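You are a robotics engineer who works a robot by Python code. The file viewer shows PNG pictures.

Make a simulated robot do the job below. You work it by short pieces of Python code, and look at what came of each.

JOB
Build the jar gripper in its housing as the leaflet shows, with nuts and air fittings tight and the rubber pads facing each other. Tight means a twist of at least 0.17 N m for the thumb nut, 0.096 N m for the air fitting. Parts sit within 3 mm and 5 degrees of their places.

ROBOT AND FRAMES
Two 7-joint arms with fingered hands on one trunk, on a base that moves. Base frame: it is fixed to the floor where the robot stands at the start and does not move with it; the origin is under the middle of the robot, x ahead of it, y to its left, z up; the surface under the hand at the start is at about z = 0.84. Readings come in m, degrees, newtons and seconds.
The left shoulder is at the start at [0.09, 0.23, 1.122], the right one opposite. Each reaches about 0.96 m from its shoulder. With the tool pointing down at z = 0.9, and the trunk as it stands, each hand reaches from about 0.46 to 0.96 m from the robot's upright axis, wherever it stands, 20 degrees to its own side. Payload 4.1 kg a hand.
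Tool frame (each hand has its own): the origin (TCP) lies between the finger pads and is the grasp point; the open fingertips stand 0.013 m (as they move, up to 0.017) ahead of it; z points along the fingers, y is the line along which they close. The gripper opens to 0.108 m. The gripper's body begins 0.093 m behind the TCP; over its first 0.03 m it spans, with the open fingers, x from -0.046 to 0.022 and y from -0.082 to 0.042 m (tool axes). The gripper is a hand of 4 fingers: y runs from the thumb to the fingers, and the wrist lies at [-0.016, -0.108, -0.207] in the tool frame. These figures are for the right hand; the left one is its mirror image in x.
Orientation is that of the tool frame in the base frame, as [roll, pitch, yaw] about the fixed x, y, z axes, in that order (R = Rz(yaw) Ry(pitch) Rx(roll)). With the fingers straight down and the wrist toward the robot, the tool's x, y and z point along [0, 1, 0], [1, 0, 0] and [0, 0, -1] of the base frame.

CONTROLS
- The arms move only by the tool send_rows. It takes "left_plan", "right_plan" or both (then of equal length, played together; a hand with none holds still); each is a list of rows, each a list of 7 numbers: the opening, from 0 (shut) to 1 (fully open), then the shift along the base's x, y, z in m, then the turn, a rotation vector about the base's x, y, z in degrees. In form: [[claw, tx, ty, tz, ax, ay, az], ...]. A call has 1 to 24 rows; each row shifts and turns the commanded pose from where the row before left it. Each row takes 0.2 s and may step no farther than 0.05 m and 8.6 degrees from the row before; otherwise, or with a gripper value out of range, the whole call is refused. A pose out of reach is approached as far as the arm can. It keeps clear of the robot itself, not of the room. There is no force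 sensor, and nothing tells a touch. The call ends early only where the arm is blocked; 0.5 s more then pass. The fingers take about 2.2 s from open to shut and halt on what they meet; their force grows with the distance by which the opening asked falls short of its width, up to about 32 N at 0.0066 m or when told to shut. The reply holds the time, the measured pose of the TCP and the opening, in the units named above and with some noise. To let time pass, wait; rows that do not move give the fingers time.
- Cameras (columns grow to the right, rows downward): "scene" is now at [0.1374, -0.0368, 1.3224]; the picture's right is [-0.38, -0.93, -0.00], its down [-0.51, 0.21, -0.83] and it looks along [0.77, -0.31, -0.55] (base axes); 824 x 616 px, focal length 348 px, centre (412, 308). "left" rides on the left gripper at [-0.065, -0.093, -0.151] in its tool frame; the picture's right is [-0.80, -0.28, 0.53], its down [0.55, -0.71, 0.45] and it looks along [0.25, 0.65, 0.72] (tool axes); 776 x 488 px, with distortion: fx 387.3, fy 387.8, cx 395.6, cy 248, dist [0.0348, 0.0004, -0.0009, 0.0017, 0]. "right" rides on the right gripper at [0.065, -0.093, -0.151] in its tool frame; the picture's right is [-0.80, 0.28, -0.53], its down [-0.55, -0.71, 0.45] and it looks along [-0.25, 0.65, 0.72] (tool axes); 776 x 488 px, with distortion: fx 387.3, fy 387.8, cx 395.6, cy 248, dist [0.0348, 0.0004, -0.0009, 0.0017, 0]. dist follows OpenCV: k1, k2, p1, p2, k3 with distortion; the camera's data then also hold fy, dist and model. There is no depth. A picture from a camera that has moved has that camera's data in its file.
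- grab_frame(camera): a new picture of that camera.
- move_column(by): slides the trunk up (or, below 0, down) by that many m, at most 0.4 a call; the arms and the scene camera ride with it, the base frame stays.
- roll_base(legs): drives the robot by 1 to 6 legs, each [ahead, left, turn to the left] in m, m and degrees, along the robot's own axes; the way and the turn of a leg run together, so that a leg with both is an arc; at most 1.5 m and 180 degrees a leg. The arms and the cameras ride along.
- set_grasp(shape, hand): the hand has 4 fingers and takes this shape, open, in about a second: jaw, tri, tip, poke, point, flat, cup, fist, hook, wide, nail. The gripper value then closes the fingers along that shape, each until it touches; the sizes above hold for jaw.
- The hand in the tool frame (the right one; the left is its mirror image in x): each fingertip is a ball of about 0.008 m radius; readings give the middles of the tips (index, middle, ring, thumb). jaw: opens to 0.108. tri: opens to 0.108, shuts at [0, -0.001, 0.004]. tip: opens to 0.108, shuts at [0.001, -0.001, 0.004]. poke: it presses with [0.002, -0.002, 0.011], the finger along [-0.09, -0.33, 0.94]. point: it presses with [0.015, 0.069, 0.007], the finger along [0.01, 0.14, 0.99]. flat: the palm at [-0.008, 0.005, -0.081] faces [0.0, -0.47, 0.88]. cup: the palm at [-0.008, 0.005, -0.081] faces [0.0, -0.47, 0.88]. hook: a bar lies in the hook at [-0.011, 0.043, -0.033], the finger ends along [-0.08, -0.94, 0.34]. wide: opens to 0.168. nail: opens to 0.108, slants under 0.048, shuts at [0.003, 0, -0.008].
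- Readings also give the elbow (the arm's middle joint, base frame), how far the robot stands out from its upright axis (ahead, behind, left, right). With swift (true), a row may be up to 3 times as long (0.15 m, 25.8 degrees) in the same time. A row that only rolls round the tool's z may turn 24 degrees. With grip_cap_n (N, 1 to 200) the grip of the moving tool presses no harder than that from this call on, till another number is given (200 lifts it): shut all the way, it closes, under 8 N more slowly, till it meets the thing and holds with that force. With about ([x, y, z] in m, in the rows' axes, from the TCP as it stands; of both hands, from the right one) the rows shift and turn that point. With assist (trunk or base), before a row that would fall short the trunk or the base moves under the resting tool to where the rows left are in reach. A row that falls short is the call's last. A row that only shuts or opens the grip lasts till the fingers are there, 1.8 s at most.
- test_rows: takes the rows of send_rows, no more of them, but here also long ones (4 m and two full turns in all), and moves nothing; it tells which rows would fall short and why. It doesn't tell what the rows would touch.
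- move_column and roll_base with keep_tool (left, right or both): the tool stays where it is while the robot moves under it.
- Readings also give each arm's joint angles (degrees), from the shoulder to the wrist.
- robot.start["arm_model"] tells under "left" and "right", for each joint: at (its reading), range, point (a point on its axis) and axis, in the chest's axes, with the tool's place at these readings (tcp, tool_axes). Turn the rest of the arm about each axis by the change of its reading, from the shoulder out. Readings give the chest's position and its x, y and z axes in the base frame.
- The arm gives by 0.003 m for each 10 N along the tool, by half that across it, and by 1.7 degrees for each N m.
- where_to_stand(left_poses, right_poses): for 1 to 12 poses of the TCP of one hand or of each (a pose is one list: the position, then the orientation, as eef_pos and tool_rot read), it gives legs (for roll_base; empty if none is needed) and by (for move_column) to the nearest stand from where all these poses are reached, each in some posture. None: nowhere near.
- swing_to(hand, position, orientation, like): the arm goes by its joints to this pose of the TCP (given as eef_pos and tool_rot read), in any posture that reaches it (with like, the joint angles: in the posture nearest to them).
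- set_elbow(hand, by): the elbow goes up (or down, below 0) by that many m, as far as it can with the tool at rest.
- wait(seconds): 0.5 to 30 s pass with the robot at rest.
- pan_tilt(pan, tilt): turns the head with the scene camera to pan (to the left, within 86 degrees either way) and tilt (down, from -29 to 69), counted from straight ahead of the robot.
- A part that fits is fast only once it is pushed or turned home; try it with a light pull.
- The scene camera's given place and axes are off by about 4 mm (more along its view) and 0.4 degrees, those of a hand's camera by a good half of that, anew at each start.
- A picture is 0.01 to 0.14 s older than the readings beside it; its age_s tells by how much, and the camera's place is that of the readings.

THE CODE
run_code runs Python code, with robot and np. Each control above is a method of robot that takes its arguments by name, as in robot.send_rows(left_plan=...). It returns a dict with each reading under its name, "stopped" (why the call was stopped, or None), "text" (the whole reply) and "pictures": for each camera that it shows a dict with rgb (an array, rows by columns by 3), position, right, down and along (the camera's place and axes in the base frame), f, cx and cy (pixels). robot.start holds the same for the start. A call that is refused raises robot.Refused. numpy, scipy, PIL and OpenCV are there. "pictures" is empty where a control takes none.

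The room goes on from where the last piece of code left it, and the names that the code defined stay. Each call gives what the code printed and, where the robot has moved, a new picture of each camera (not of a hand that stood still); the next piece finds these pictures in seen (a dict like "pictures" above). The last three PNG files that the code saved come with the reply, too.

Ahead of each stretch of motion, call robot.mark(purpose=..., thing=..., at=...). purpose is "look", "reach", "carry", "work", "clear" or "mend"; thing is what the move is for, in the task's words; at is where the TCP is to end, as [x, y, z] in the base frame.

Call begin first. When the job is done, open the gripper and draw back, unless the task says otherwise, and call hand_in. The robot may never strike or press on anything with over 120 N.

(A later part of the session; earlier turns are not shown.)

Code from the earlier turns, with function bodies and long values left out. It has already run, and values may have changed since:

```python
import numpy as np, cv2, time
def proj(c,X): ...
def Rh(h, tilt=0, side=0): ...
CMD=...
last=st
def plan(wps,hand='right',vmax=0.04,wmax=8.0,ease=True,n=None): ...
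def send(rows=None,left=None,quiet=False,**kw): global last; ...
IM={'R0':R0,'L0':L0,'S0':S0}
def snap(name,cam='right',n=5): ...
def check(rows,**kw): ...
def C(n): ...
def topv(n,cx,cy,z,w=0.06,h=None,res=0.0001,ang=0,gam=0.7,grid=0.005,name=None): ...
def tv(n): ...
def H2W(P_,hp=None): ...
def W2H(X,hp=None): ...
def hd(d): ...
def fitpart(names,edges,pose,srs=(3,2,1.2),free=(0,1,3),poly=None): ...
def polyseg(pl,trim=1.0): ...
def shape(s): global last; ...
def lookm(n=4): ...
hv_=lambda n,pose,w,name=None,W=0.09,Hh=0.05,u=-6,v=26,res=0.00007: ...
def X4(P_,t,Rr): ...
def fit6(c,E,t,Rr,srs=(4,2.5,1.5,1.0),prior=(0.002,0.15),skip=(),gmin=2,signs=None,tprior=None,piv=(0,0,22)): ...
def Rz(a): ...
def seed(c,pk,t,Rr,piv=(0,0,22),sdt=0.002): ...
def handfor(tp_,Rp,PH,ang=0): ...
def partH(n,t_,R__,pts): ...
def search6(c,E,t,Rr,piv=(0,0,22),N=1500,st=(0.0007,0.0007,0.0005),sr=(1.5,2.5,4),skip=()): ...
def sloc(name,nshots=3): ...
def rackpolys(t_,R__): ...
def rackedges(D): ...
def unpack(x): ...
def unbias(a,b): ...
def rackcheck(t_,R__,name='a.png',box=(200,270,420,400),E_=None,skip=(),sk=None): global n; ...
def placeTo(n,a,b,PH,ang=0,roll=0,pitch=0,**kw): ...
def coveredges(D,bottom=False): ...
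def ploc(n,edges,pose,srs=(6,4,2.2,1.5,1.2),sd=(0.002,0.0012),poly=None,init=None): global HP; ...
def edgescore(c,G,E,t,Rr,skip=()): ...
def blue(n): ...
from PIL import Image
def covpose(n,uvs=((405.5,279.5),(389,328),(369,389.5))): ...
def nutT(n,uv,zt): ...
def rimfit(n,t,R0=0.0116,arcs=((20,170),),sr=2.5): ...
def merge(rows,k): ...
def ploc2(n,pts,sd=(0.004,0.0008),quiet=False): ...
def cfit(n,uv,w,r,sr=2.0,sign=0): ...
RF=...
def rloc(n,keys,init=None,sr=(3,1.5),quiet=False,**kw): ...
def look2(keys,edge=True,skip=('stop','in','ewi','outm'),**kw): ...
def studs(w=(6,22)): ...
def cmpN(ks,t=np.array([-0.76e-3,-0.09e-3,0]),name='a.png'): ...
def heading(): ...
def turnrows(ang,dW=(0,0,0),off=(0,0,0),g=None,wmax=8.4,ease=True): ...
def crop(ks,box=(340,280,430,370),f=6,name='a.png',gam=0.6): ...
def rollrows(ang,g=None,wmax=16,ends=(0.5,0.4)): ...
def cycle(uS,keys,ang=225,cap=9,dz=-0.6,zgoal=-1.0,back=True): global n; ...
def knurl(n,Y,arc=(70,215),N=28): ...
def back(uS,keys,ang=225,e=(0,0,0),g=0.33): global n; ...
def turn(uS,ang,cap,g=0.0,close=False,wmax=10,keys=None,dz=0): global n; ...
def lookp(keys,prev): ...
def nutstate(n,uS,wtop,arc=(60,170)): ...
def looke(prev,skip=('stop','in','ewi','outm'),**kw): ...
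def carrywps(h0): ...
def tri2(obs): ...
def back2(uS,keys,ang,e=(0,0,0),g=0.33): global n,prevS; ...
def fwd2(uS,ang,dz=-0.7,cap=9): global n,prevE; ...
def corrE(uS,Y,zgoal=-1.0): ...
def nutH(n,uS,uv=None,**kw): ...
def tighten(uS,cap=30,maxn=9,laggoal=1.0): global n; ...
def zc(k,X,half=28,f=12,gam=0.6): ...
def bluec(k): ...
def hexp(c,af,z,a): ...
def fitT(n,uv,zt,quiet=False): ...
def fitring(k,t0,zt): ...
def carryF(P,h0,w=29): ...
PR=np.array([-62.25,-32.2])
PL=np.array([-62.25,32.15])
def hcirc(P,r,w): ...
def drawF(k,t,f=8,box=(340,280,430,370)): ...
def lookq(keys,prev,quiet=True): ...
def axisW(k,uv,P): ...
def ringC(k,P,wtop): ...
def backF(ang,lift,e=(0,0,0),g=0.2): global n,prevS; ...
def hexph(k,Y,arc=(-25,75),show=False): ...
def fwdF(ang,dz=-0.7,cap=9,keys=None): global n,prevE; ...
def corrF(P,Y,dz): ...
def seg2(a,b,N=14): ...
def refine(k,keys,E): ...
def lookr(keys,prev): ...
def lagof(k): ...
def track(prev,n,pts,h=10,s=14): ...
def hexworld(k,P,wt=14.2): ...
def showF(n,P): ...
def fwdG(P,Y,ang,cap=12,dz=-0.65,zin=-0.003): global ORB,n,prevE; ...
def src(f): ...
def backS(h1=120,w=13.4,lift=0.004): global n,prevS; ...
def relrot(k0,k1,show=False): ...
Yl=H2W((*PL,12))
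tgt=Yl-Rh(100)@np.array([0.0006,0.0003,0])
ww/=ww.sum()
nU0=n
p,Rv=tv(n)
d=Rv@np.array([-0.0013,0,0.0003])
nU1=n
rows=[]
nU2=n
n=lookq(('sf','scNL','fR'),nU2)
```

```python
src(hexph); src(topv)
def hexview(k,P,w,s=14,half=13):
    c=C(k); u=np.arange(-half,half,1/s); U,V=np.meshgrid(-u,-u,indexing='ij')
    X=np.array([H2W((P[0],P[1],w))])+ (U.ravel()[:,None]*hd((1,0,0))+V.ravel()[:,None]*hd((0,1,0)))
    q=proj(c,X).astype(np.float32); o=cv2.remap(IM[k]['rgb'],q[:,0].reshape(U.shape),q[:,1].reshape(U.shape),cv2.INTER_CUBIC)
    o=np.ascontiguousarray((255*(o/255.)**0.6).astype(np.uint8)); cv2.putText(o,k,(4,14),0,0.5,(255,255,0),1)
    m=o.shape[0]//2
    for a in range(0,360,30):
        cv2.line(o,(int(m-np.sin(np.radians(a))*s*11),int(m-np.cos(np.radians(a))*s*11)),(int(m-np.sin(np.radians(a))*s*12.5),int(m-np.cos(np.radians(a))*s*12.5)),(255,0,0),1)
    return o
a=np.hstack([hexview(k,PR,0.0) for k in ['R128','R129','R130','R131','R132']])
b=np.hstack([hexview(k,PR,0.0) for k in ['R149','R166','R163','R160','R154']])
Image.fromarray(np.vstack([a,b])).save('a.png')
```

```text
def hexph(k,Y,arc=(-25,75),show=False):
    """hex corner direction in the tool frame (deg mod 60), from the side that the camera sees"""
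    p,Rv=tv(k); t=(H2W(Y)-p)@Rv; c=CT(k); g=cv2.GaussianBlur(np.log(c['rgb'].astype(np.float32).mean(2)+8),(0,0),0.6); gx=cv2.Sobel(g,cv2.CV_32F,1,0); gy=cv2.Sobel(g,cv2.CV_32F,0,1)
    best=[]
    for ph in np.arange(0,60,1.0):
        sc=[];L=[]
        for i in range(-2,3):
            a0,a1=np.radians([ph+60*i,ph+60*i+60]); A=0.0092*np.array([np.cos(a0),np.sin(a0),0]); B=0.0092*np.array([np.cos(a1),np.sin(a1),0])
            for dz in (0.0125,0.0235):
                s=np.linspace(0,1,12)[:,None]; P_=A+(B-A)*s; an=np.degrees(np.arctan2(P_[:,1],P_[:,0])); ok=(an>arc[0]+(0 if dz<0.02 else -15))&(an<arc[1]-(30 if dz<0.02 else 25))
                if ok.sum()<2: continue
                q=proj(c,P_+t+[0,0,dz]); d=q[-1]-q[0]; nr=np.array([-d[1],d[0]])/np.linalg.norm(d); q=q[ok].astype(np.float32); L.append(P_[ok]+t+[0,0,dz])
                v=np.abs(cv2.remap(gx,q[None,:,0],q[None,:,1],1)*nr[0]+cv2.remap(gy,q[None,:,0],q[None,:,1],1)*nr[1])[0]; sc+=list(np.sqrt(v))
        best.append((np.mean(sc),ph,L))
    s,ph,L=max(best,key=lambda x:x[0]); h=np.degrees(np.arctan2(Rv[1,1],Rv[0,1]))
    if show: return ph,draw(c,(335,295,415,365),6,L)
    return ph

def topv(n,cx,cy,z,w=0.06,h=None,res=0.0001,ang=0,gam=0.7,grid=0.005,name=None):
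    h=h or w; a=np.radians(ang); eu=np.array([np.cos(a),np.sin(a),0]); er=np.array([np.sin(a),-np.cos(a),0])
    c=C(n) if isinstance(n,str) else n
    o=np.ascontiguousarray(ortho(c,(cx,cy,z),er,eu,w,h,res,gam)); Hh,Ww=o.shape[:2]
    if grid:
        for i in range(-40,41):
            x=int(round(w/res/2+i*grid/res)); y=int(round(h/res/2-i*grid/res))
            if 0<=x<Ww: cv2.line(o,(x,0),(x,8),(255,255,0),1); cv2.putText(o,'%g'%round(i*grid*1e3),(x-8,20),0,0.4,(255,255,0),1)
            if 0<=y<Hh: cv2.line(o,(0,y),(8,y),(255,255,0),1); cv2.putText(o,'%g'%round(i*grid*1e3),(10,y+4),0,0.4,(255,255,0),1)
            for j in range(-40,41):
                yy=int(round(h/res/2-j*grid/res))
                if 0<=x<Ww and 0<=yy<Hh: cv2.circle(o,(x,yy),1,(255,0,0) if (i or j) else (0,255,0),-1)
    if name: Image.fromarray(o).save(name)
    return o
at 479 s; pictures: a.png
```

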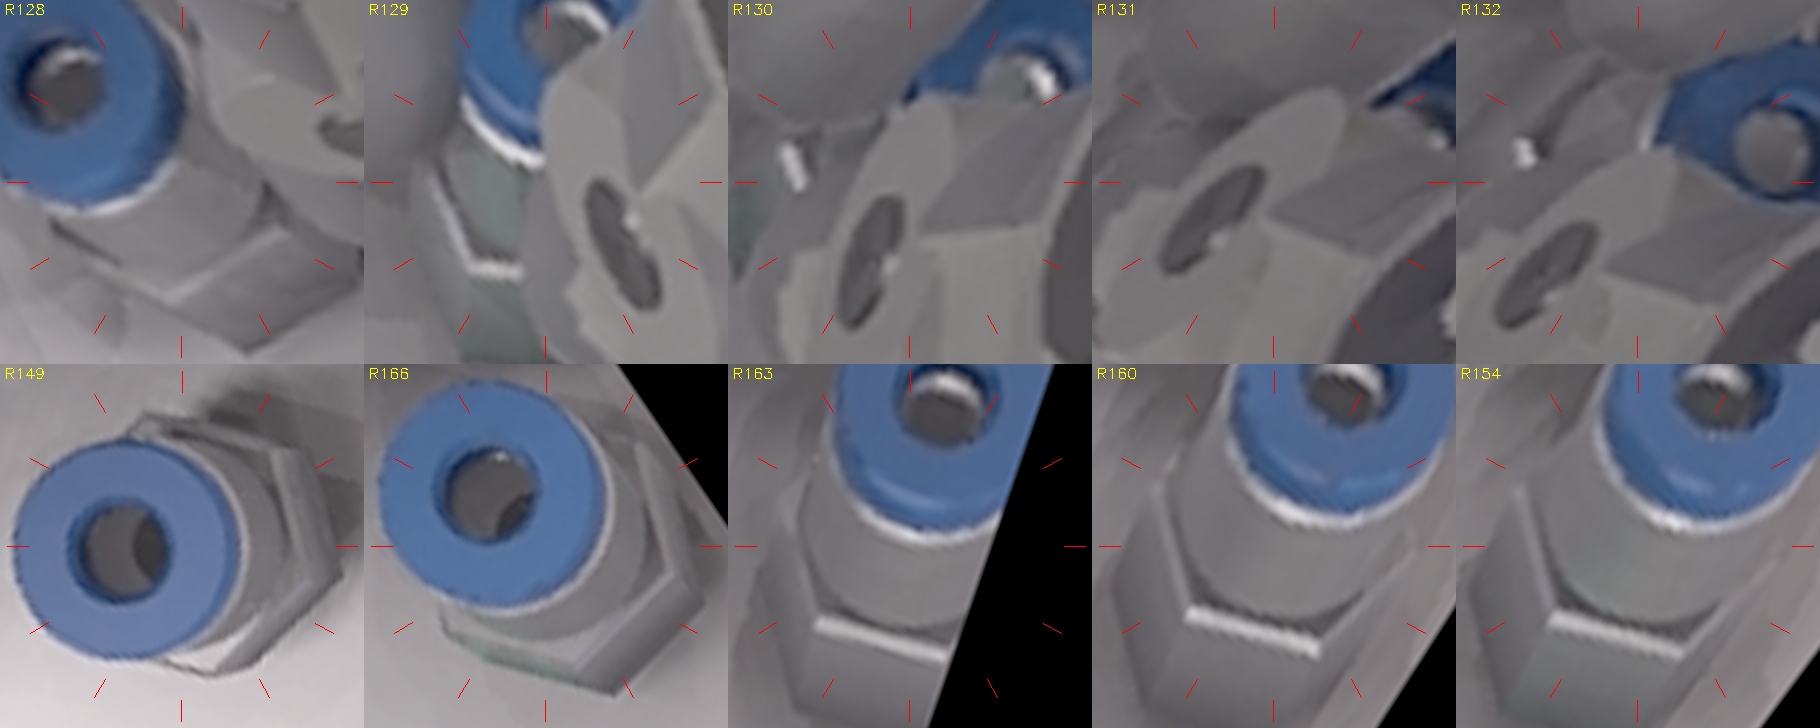

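```python
p,Rv=tv(n); CMD['right']['p']=p
tgt=H2W((PR[0]-0.8,PR[1]+0.3,11.2))-Rh(120)@np.array([0.0008,0.0003,0])
robot.mark(purpose='reach',thing='air fitting',at=[float(x) for x in tgt])
up=np.array([0,0,0.024])
rows=plan([(p+[0,0,0.018],Rh(74),0.22),(p+up+(tgt-p)*0.15,Rh(84),0.22),(tgt+up-(tgt-p)*0.12,Rh(110),0.22),(tgt+[0,0,0.017],Rh(117),0.22),(tgt,Rh(120),0.22)],vmax=0.014,wmax=8)
print(len(rows)); assert check(rows)
send(rows,grip_cap_n=22)
RF['fL']=((-62.25,32.15,14.0),3.5)
n=lookr(('sn','sf','scNR','scNL','ax'),'R155'); print(W2H(tv(n)[0]).round(2),lagof(n),last['right_fingertips'])
Y=ringC(n,PR,14.2); nV0=n
Image.fromarray(hexworld(n,PR)).save('b.png')
```

```text
10
t 481.2 stop None pos [ 0.5357 -0.6143  0.9166] err mm [ 0.7 -3.2 -1.1] rot err [-0.   0.2 -0.3] w 0.0235 q [87.7, 78.3, -102.5, 52.3, 142.8, -106.3, -130.6] elb [0.3027, -0.5442, 1.195]
landmarks ['sf', 'scNR']
R170 res [[-0.05, 0.13], [0.05, -0.15]] tcp(H) [-64.09 -33.35  10.9 ] vis-eef [-2.72  1.74  0.8 ] [0.   0.01 0.02]
[-64.09 -33.35  10.9 ] -0.19963057962196729 [[0.009, 0.0195, 0.004], [-0.0088, 0.0184, 0.0042], [-0.0268, -0.0083, -0.0596], [-0.0011, -0.0214, 0.0037]]
R170 fitting top [-62.43 -32.2   14.35] area 678 in tool [-2.01  0.   -3.46]
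R170 in tool [-2.2 -0.1 -3.3] hex in hand 20.0 world 15.0 lag -0.2
at 481 s; pictures: scene, right, b.png
```

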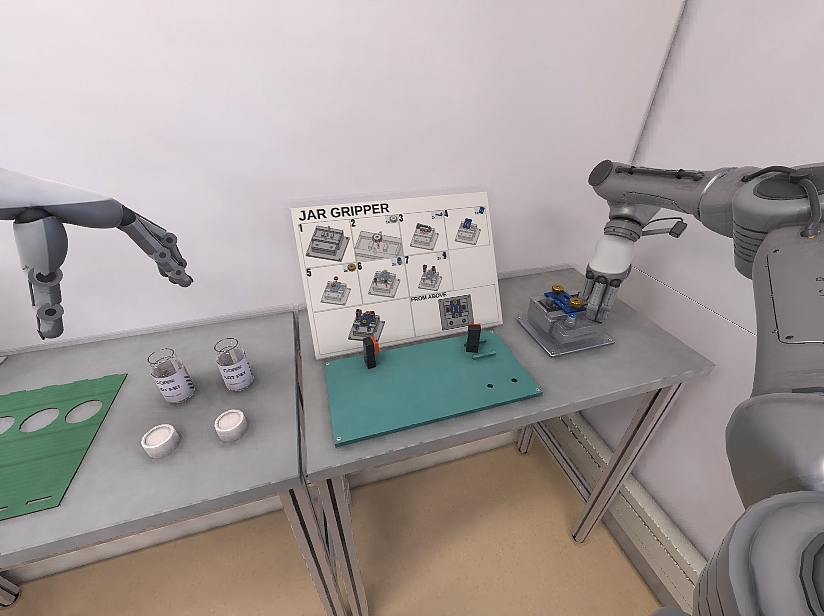

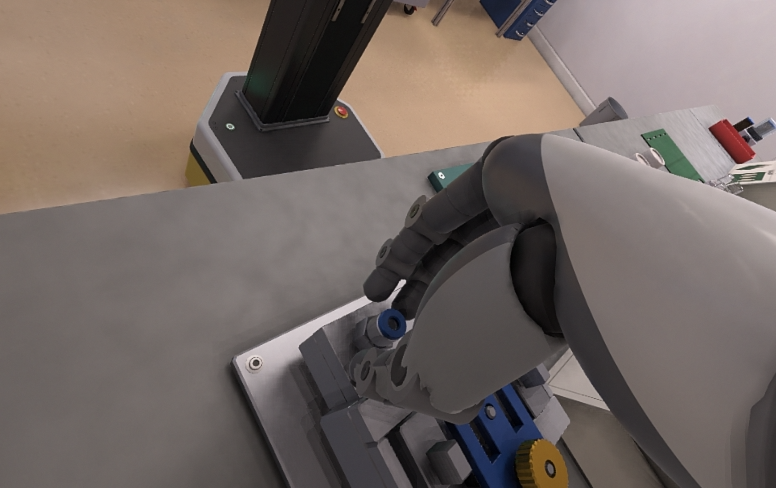

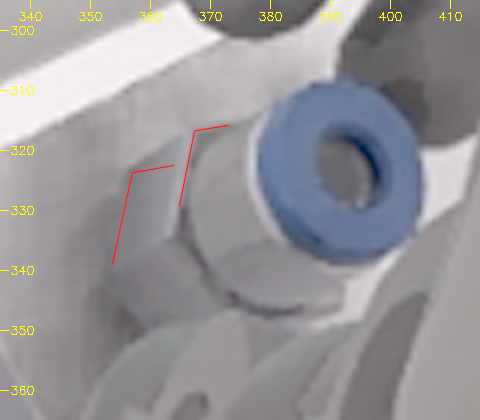

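```python
robot.mark(purpose='work',thing='air fitting',at=[float(x) for x in H2W((PR[0],PR[1],11.3))])
p,Rv=tv(n); CMD['right']['p']=p; d=Rv@np.array([-0.002,0,-0.0003])
send([[0.14,*map(float,d),0,0,0],[0.02,0,0,0,0,0,0],[0.02,0,0,0,0,0,0]],grip_cap_n=22)
n=lookq(('sf','scNR'),nV0); nV1=n; print(W2H(tv(n)[0]).round(2),lagof(n),last['right_fingertips']); hexworld(n,PR)
t=(H2W((*PR,14))-tv(n)[0])@tv(n)[1]; ex=float(np.clip(t[0]-0.001,-0.0015,0.0015)); print(ex)
rows=[]
for i in range(4):
    xt=Rh(120-7.5*i-4)[:,0]; rows.append([0.02,*map(float,(ex/4-0.0002)*xt),0,0,-7.5])
assert check(rows)
send(rows,grip_cap_n=22)
n=lookr(('sf','scNR','ax','scNL'),nV1); nV2=n; print(W2H(tv(n)[0]).round(2),lagof(n),last['right_fingertips'])
Image.fromarray(np.hstack([hexworld(nV1,PR),hexworld(nV2,PR)])).save('b.png')
Image.fromarray(np.hstack([hexview(k,PR,0.0) for k in [nV0,nV1,nV2]])).save('a.png')
```

```text
t 483.1 stop None pos [ 0.5366 -0.6135  0.9178] err mm [ 1.9 -1.9  0.1] rot err [ 0.2  0.3 -0.1] w 0.0087 q [87.7, 78.1, -102.3, 52.0, 142.8, -106.5, -130.6] elb [0.3075, -0.5427, 1.1944]
[-62.98 -32.76  11.42] -0.08331647105707418 [[0.009, 0.0097, 0.0022], [-0.011, 0.0114, 0.0043], [-0.0264, -0.0071, -0.0667], [0.0011, -0.0123, 0.0029]]
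R171 in tool [-0.9  0.1 -2.8] hex in hand 58.0 world 37.1 lag -0.08
-0.0015
t 484.6 stop None pos [ 0.5369 -0.6134  0.9179] err mm [-0.  -2.4  0.2] rot err [0.5 0.6 0.1] w 0.0072 q [88.9, 86.0, -104.1, 59.7, 150.6, -90.6, -106.3] elb [0.2574, -0.5652, 1.2076]
landmarks ['scNR', 'scNL']
drop scNR 2.275820097923471
drop scNR 2.284548108422084
R172 res [[-0.0, -0.01]] tcp(H) [-62.66 -31.27  12.46] vis-eef [-2.32  2.78  1.06] [ 0. -0.  0.]
[-62.66 -31.27  12.46] 0.15214488902570622 [[0.0084, 0.0071, 0.0025], [-0.008, 0.0123, 0.0042], [-0.0277, -0.0039, -0.0706], [0.0004, -0.0122, 0.0033]]
R171 in tool [-0.9  0.1 -2.8] hex in hand 58.0 world 37.1 lag -0.08
R172 in tool [-0.3 -1.  -1.7] hex in hand 46.0 world 19.3 lag 0.15
at 485 s; pictures: scene, right, b.png, a.png
```

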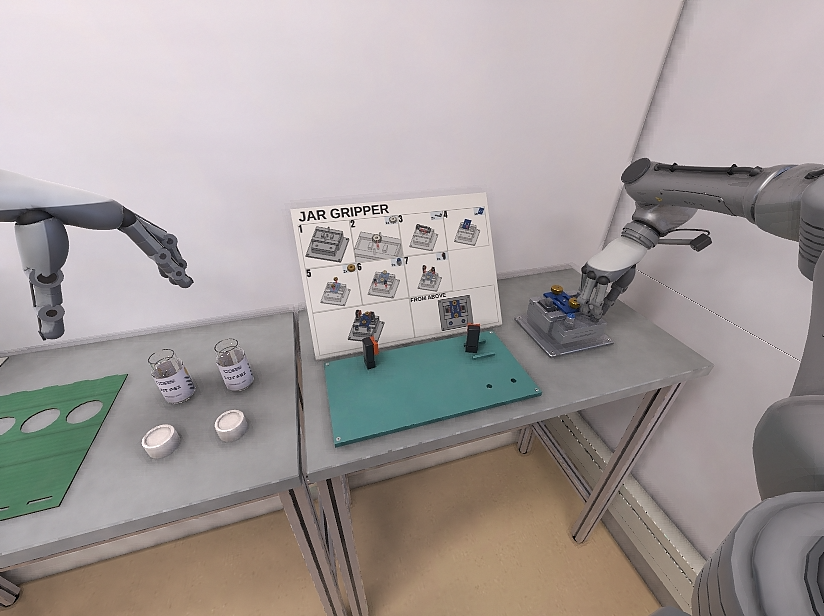

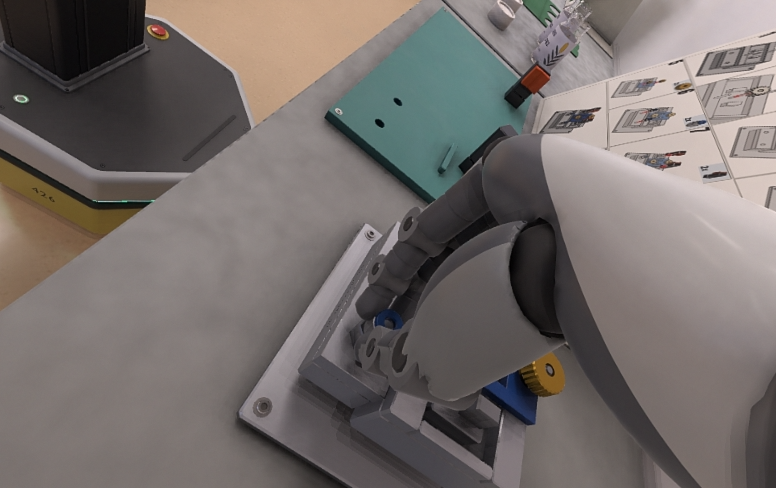

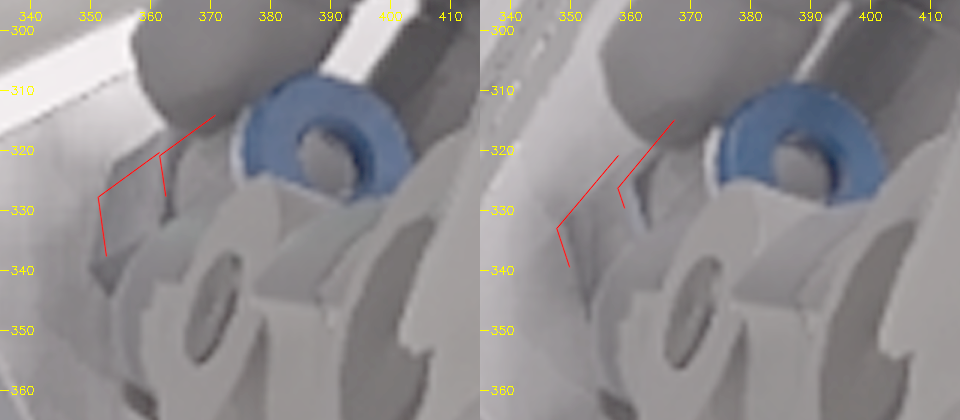

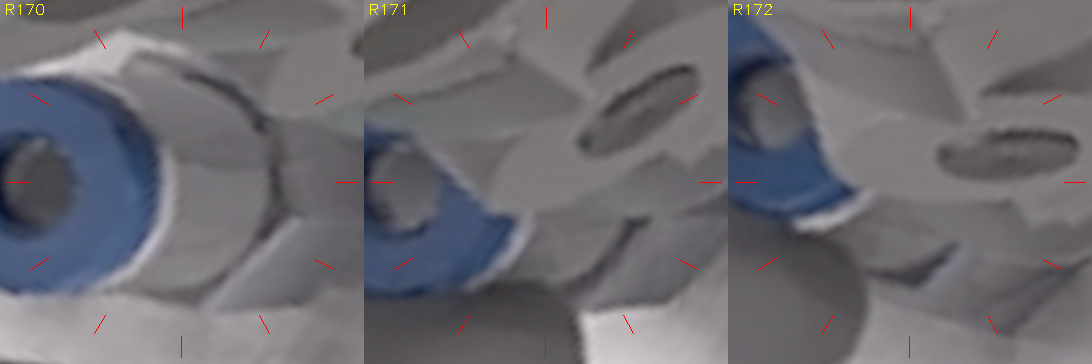

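```python
snap('T2',n=8)
robot.mark(purpose='clear',thing='air fitting',at=[float(x) for x in CMD['right']['p']])
send([[0.22,0,0,0,0,0,0]],grip_cap_n=22)
print(last['right_fingertips'])
n=lookq(('scNL',),nV2); print(W2H(tv(n)[0]).round(2),lagof(n))
relrot(nV2,'T2'); relrot(nV2,n)
ringC(n,PR,14.2)
Image.fromarray(np.hstack([hexview(k,PR,0.0) for k in [nV0,nV2,n]])).save('a.png')
```

```text
t 486.1 stop None pos [ 0.5406 -0.6108  0.9163] err mm [ 3.7  0.2 -1.4] rot err [ 0.4  0.1 -0.2] w 0.0232 q [89.0, 86.1, -104.0, 60.0, 150.6, -90.0, -106.3] elb [0.2574, -0.5652, 1.2076]
[[0.0097, 0.0198, 0.0046], [-0.0097, 0.0197, 0.0039], [-0.027, -0.0073, -0.0608], [-0.0009, -0.0211, 0.0035]]
[-58.73 -29.51  12.38] 0.0982902704531341
R172 T2 n 169 shift tool mm [ 0.  0. -0.] turn base deg [-0.001 -0.001 -0.   ] med res 0.003
R172 R173 n 169 shift tool mm [-4.03  1.94  0.78] turn base deg [-0.056 -0.431 -0.068] med res 0.093
R173 fitting top [-61.59 -32.54  15.58] area 706 in tool [ 3.14 -2.74 -3.2 ]
at 486 s; pictures: scene, right, a.png
```

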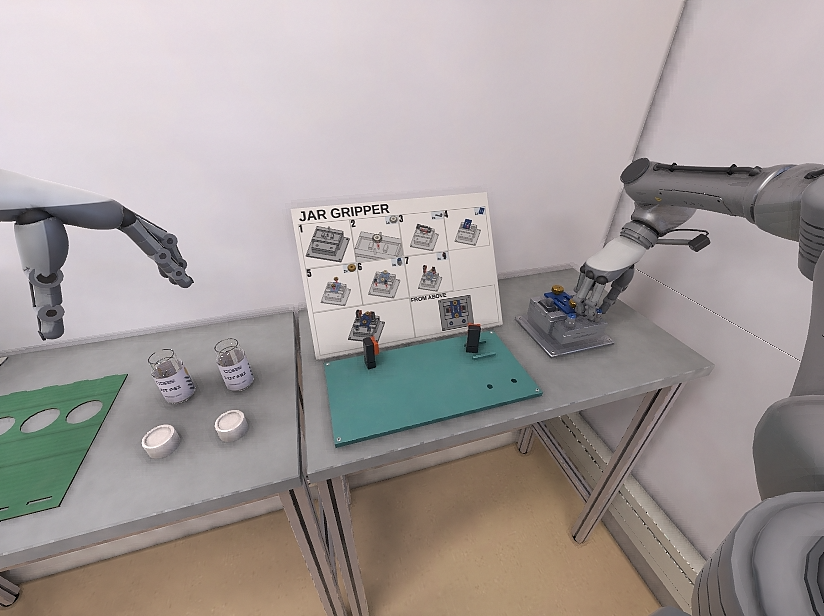

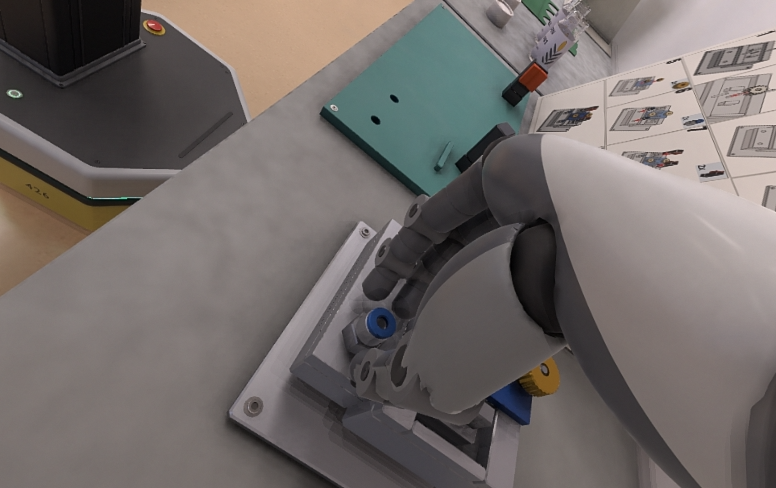

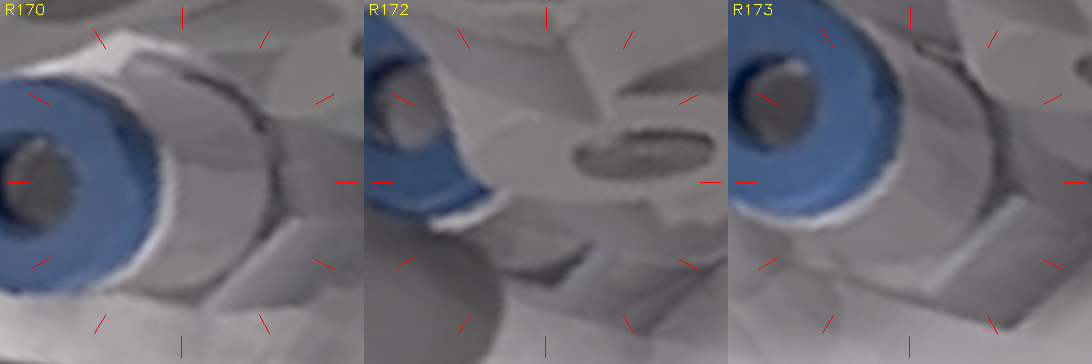

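```python
robot.mark(purpose='work',thing='air fitting',at=[float(x) for x in H2W((PR[0],PR[1],11.3))])
CMD['right']['p']=tv(n)[0]; d=hd((-0.5,0,-0.3))
rows=[[0.19,*map(float,d*b),0,0,float(30*a)] for a,b in zip([0.25,0.27,0.27,0.21],[0.4,0.3,0.2,0.1])]
assert check(rows)
send(rows,grip_cap_n=22)
n=lookq(('sf','scNR'),nV0); print(W2H(tv(n)[0]).round(2),lagof(n),last['right_fingertips'])
Y=ringC(n,PR,14.2); nW0=n
Image.fromarray(np.hstack([hexview(k,PR,0.0) for k in [nV0,n]])).save('a.png')
```

```text
t 487.3 stop None pos [ 0.5386 -0.6105  0.9163] err mm [ 0.4 -1.3 -2.3] rot err [0.2 0.1 0.1] w 0.0215 q [86.0, 78.3, -98.8, 52.6, 141.1, -106.8, -129.7] elb [0.3046, -0.5436, 1.1917]
[-60.92 -29.69  11.35] 0.11423333152454518 [[0.0097, 0.0184, 0.004], [-0.0091, 0.0183, 0.0036], [-0.027, -0.0073, -0.0608], [-0.0002, -0.02, 0.0031]]
R174 fitting top [-62.3  -32.2   14.14] area 679 in tool [ 2.58 -1.25 -2.8 ]
at 487 s; pictures: scene, right, a.png
```

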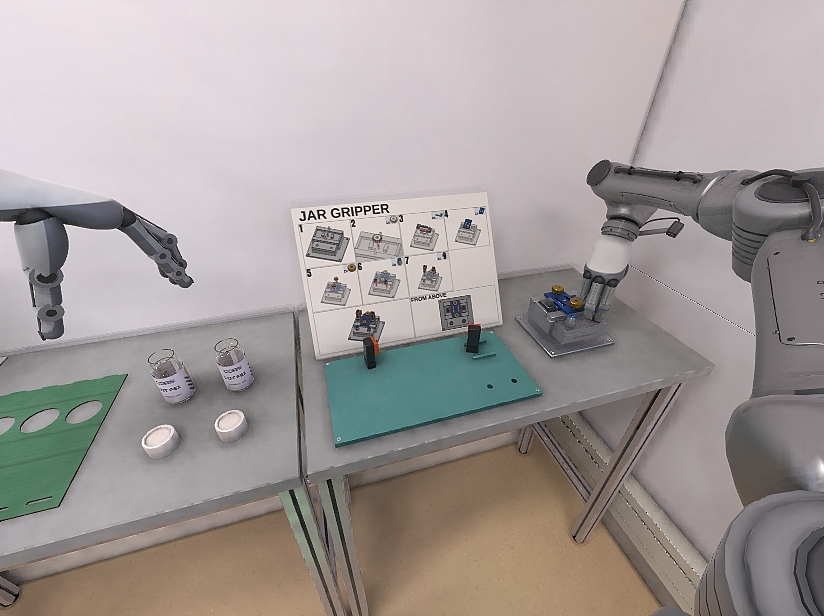

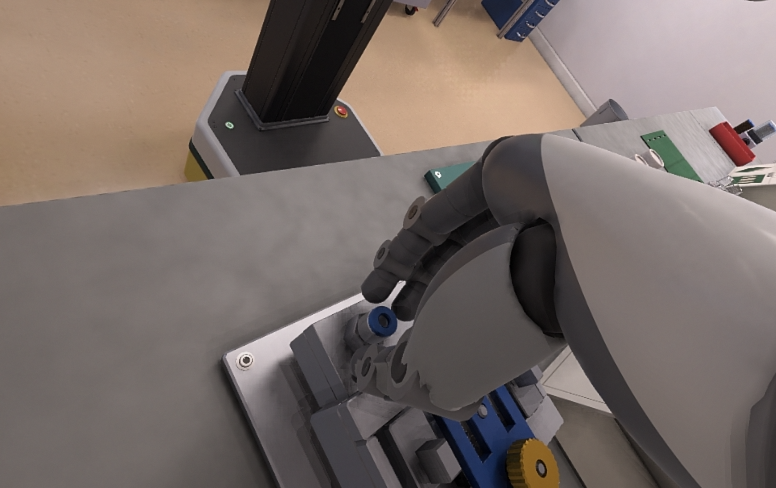

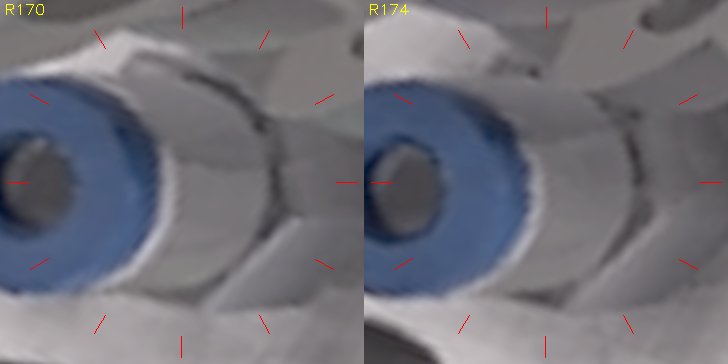

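```python
p,Rv=tv(n); CMD['right']['p']=p; d=Rv@np.array([0.0007,-0.0009,0.0])
send([[0.14,*map(float,d),0,0,0],[0.02,0,0,0,0,0,0],[0.02,0,0,0,0,0,0]],grip_cap_n=22)
n=lookq(('sf','scNR'),nW0); nW1=n; print(W2H(tv(n)[0]).round(2),lagof(n),last['right_fingertips']); hexworld(n,PR)
rows=turnrows(-30,dW=hd((-0.7,-0.4,0)),off=(0.0015,0.0002,0),wmax=7.6,ease=False)
assert check(rows)
send(rows,grip_cap_n=22)
n=lookq(('scNL',),nV2); nW2=n; print(W2H(tv(n)[0]).round(2),lagof(n),last['right_fingertips'])
Image.fromarray(np.hstack([hexworld(nW1,PR),hexworld(nW2,PR)])).save('b.png')
Image.fromarray(np.hstack([hexview(k,PR,0.0) for k in ['R173',nW1,nW2]])).save('a.png')
relrot(nW2,'R173')
```

```text
t 488.9 stop None pos [ 0.5412 -0.6131  0.9174] err mm [ 4.9 -2.8 -0.4] rot err [ 0.   0.4 -0. ] w 0.0061 q [86.0, 78.0, -98.8, 51.9, 141.0, -107.1, -129.7] elb [0.3058, -0.5417, 1.1941]
[-59.29 -31.27  11.67] 0.003645714135217304 [[0.0097, 0.0124, 0.0051], [-0.0103, 0.002, -0.0002], [-0.0273, -0.0073, -0.0682], [0.0, -0.0114, 0.0017]]
R175 in tool [ 3.   1.  -2.5] hex in hand 17.0 world 18.2 lag 0.0
t 490.2 stop None pos [ 0.5401 -0.6144  0.9182] err mm [ 4.4 -3.   0.4] rot err [-0.   0.5  0.2] w 0.004 q [86.9, 86.3, -100.3, 59.7, 148.6, -91.1, -105.3] elb [0.257, -0.5688, 1.2047]
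[-59.19 -32.89  12.94] 0.16443088595208621 [[0.0105, 0.0105, 0.0053], [-0.0094, 0.0057, 0.0022], [-0.0275, -0.0053, -0.0714], [0.0011, -0.0112, 0.0034]]
R175 in tool [ 3.   1.  -2.5] hex in hand 17.0 world 18.2 lag 0.0
R176 in tool [ 3.   1.  -1.2] hex in hand 49.0 world 16.3 lag 0.16
R176 R173 n 173 shift tool mm [-0.84  3.75  1.32] turn base deg [ 0.265 -0.344 -0.08 ] med res 0.09
at 490 s; pictures: scene, right, b.png, a.png
```

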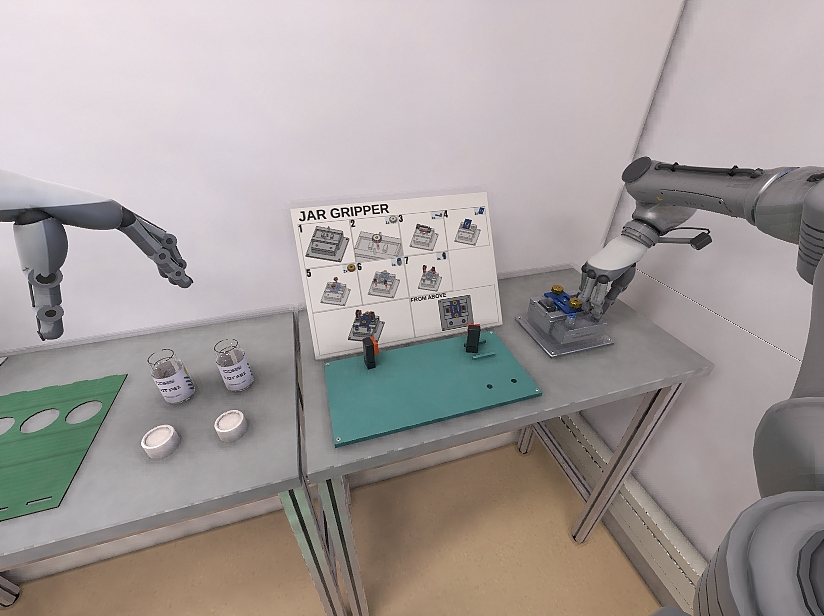

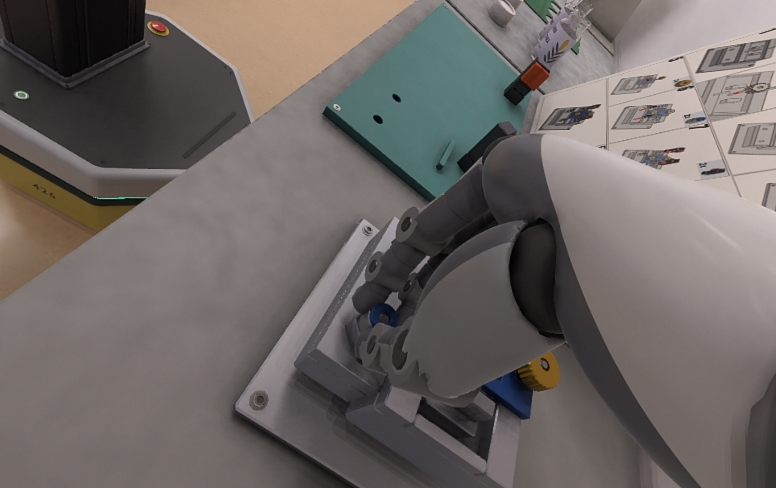

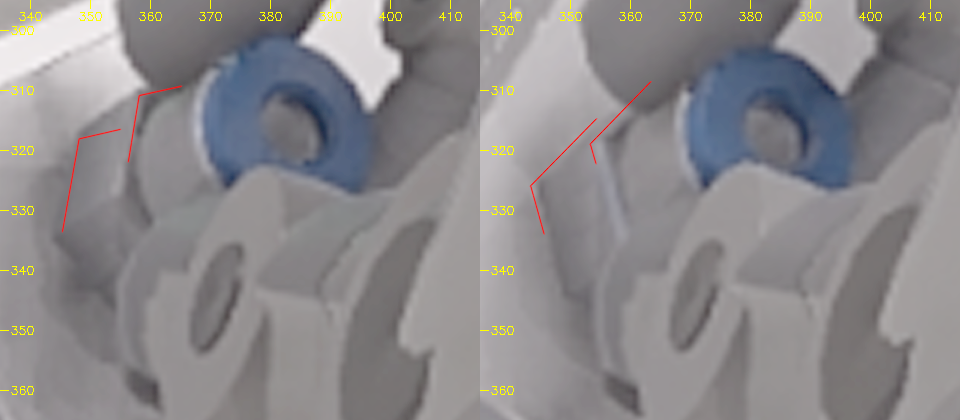

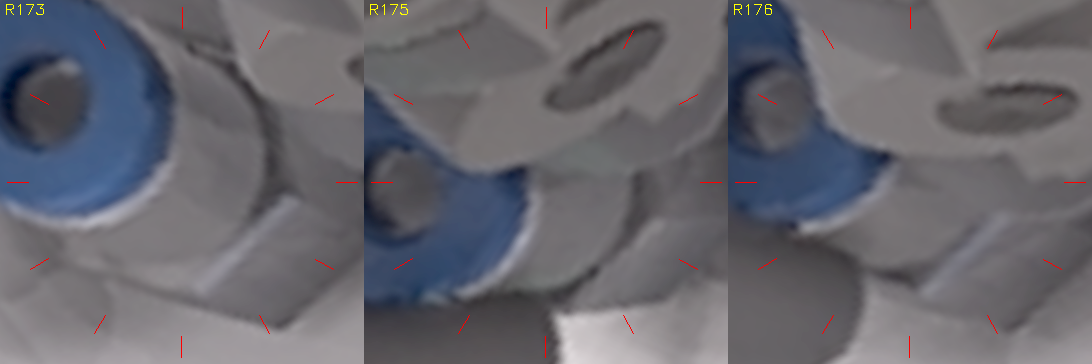

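```python
send([[0.19,0,0,0,0,0,0]],grip_cap_n=22)
n=lookq(('scNL',),nW2); relrot(nW2,n); Yr=ringC(n,PR,14.2); nW3=n
pH=W2H(tv(n)[0]); print(pH)
```

```text
t 491.7 stop None pos [ 0.539  -0.6141  0.9177] err mm [ 3.3 -2.7 -0.1] rot err [0.1 0.5 0.1] w 0.0207 q [86.8, 86.5, -100.3, 60.0, 148.8, -91.0, -105.3] elb [0.2545, -0.5717, 1.2037]
R176 R177 n 173 shift tool mm [1.3  0.89 0.24] turn base deg [ 0.141  0.014 -0.138] med res 0.042
R177 fitting top [-61.95 -32.35  15.95] area 693 in tool [ 1.35 -0.32 -3.06]
[-60.6684 -31.9143  12.8813]
at 492 s; pictures: scene, right
```

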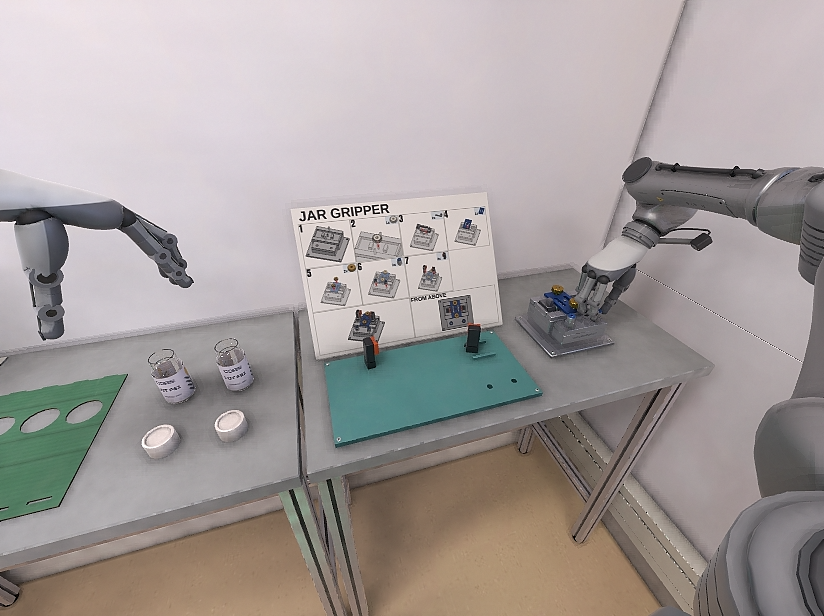

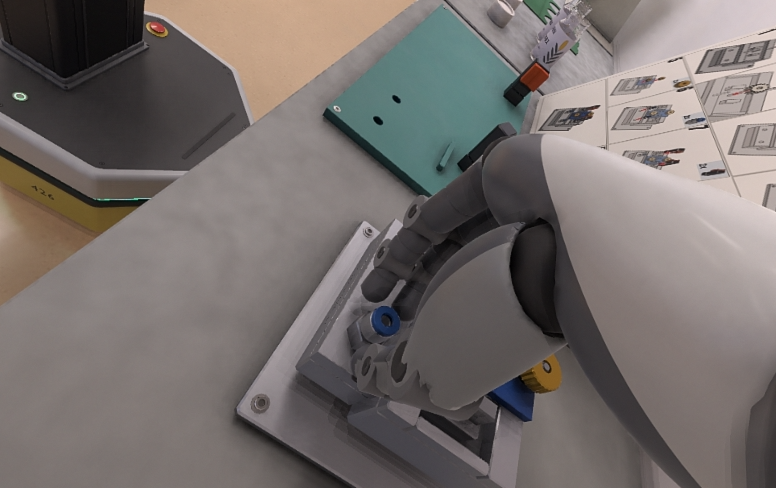

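```python
CMD['right']['p']=tv(n)[0]
rows=turnrows(22,dW=hd((0.3,0.3,-1.0)),off=(0.0013,0,0),wmax=7.4,ease=False,g=0.17)
assert check(rows)
send(rows,grip_cap_n=22)
n=lookr(('sf','scNR','ax','scNL','sn'),'R174'); print(W2H(tv(n)[0]).round(2),lagof(n),last['right_fingertips'])
Y=ringC(n,PR,14.2); nX0=n
crop(['R169','R177',n],box=(340,280,420,360),f=6)
```

```text
t 492.9 stop None pos [ 0.5389 -0.6111  0.9173] err mm [ 2.2 -0.4 -1.1] rot err [0.2 0.1 0.2] w 0.0191 q [86.3, 80.1, -99.5, 53.5, 144.0, -103.4, -123.5] elb [0.2936, -0.5518, 1.1937]
landmarks ['sf', 'scNR']
R178 res [[-0.09, 0.35], [0.09, -0.4]] tcp(H) [-61.13 -30.83  11.22] vis-eef [-2.75  0.78  0.42] [0.   0.02 0.05]
[-61.13 -30.83  11.22] 0.2767225223182521 [[0.0094, 0.0166, 0.004], [-0.0083, 0.0165, 0.0039], [-0.0268, -0.0074, -0.0595], [-0.0003, -0.0175, 0.0028]]
R178 fitting top [-62.12 -32.21  14.48] area 695 in tool [ 1.51 -0.76 -3.26]
at 493 s; pictures: scene, right, a.png
```

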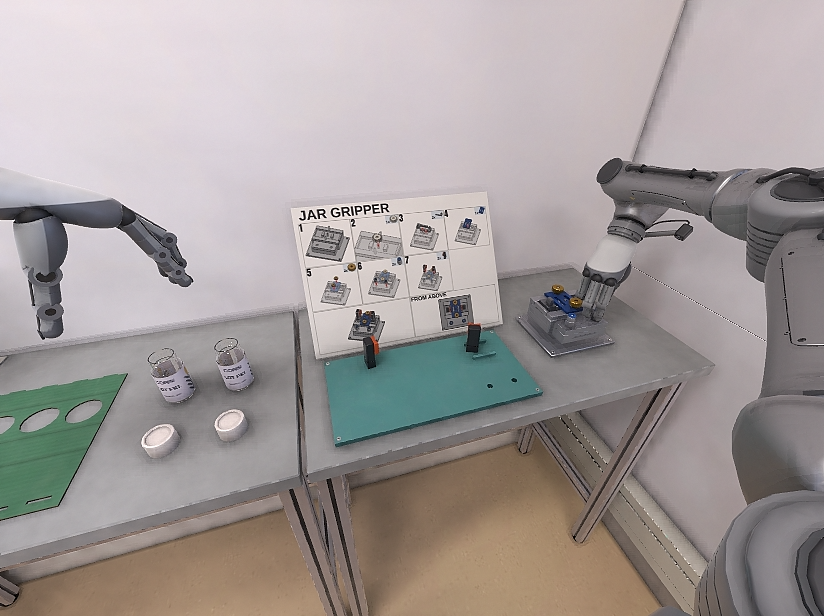

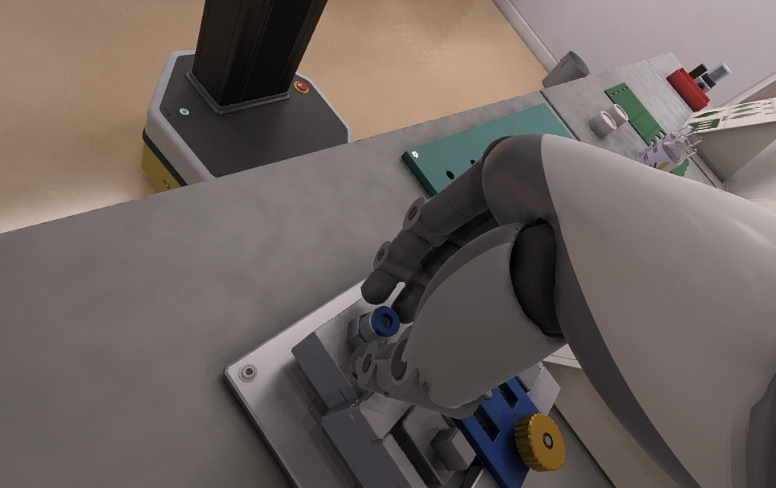

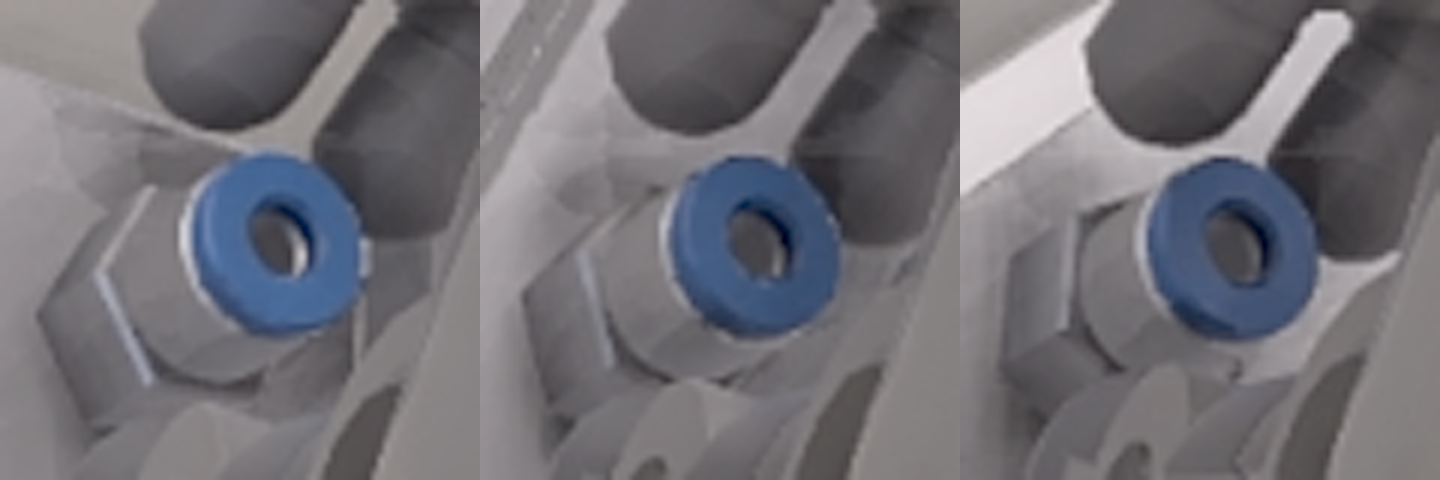

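```python
send([[0.02,0,0,0,0,0,0],[0.02,0,0,0,0,0,0]],grip_cap_n=22)
n=lookq(('sf','scNR'),nX0); nX1=n; print(W2H(tv(n)[0]).round(2),lagof(n),last['right_fingertips']); hexworld(n,PR)
crop(['R167','R168',n],box=(340,280,420,360),f=6)
```

```text
t 494.4 stop None pos [ 0.5391 -0.6121  0.9166] err mm [ 2.4 -1.4 -1.8] rot err [ 0.2  0.1 -0. ] w 0.0091 q [86.3, 80.1, -99.4, 53.3, 144.0, -103.4, -123.5] elb [0.2936, -0.5518, 1.1937]
[-60.05 -31.52  10.76] 0.1438954844523579 [[0.0091, 0.0116, 0.003], [-0.0103, 0.0087, 0.0016], [-0.0268, -0.0067, -0.0686], [0.0007, -0.0107, 0.0016]]
R179 in tool [ 2.3  0.4 -3.4] hex in hand 14.0 world 13.3 lag 0.14
at 494 s; pictures: scene, right, a.png
```

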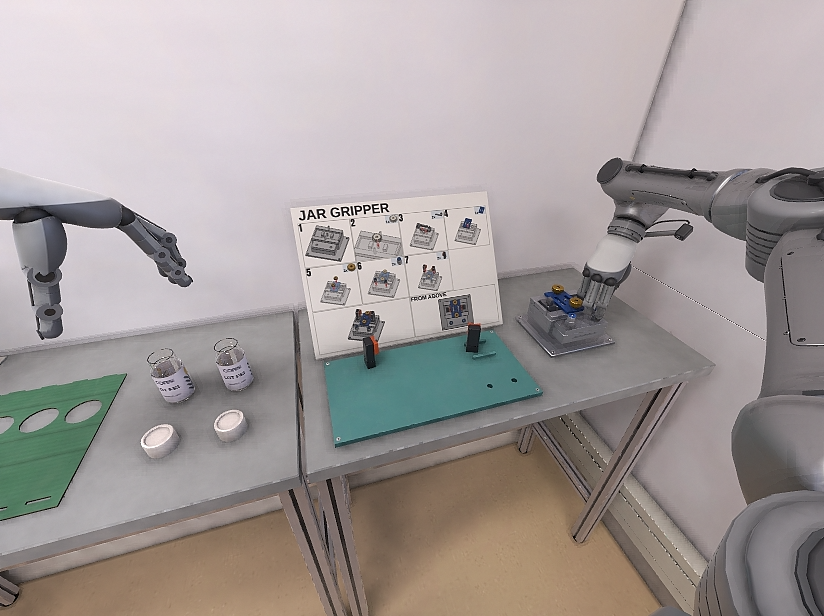

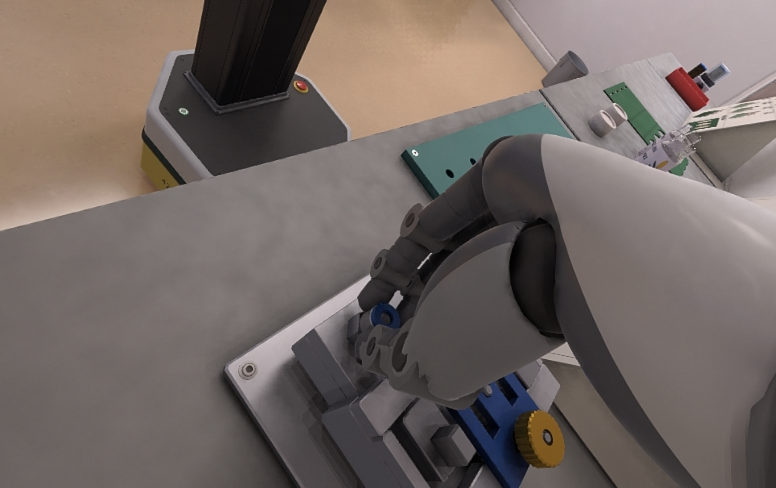

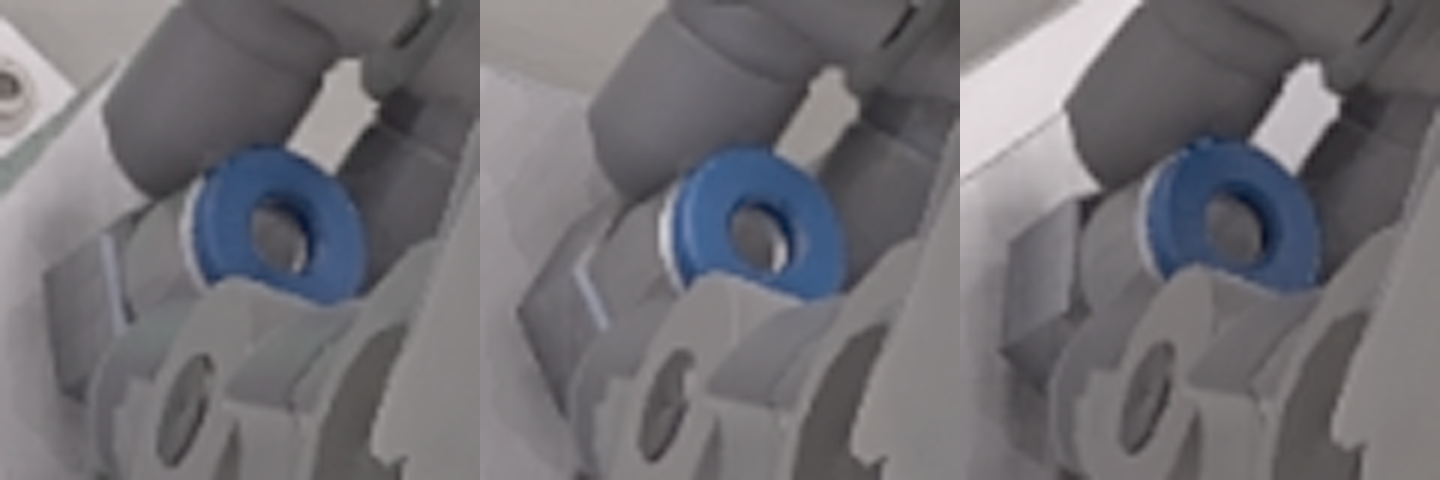

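```python
rows=turnrows(-26,dW=hd((-0.7,-0.5,-0.7)),off=(0.0015,0.0,0),wmax=7.6,ease=False)
assert check(rows)
send(rows,grip_cap_n=22)
n=lookr(('scNL','scNR','sf'),nX1); nX2=n; print(W2H(tv(n)[0]).round(2),lagof(n),last['right_fingertips'])
Image.fromarray(np.hstack([hexworld(nX1,PR),hexworld(nX2,PR)])).save('b.png')
Image.fromarray(np.hstack([hexview(k,PR,0.0) for k in ['R177',nX1,nX2]])).save('a.png')
```

```text
t 495.8 stop None pos [ 0.5408 -0.6146  0.9173] err mm [ 4.7 -2.8 -0.4] rot err [ 0.3 -0.   0.3] w 0.007 q [86.9, 87.6, -100.7, 61.3, 149.6, -88.1, -102.8] elb [0.2479, -0.5697, 1.2079]
landmarks ['scNL', 'scNR']
R180 res [[0.2, 0.08], [-0.13, -0.07]] tcp(H) [-58.92 -33.17  12.43] vis-eef [-2.66  1.75  1.63] [-0.    0.01  0.01]
[-58.92 -33.17  12.43] 0.16479541776600115 [[0.0097, 0.0094, 0.004], [-0.0094, 0.0082, 0.003], [-0.0267, -0.0046, -0.0716], [0.0007, -0.0107, 0.0016]]
R179 in tool [ 2.3  0.4 -3.4] hex in hand 14.0 world 13.3 lag 0.14
R180 in tool [ 3.3  1.1 -1.8] hex in hand 46.0 world 15.3 lag 0.16
at 496 s; pictures: scene, right, b.png, a.png
```

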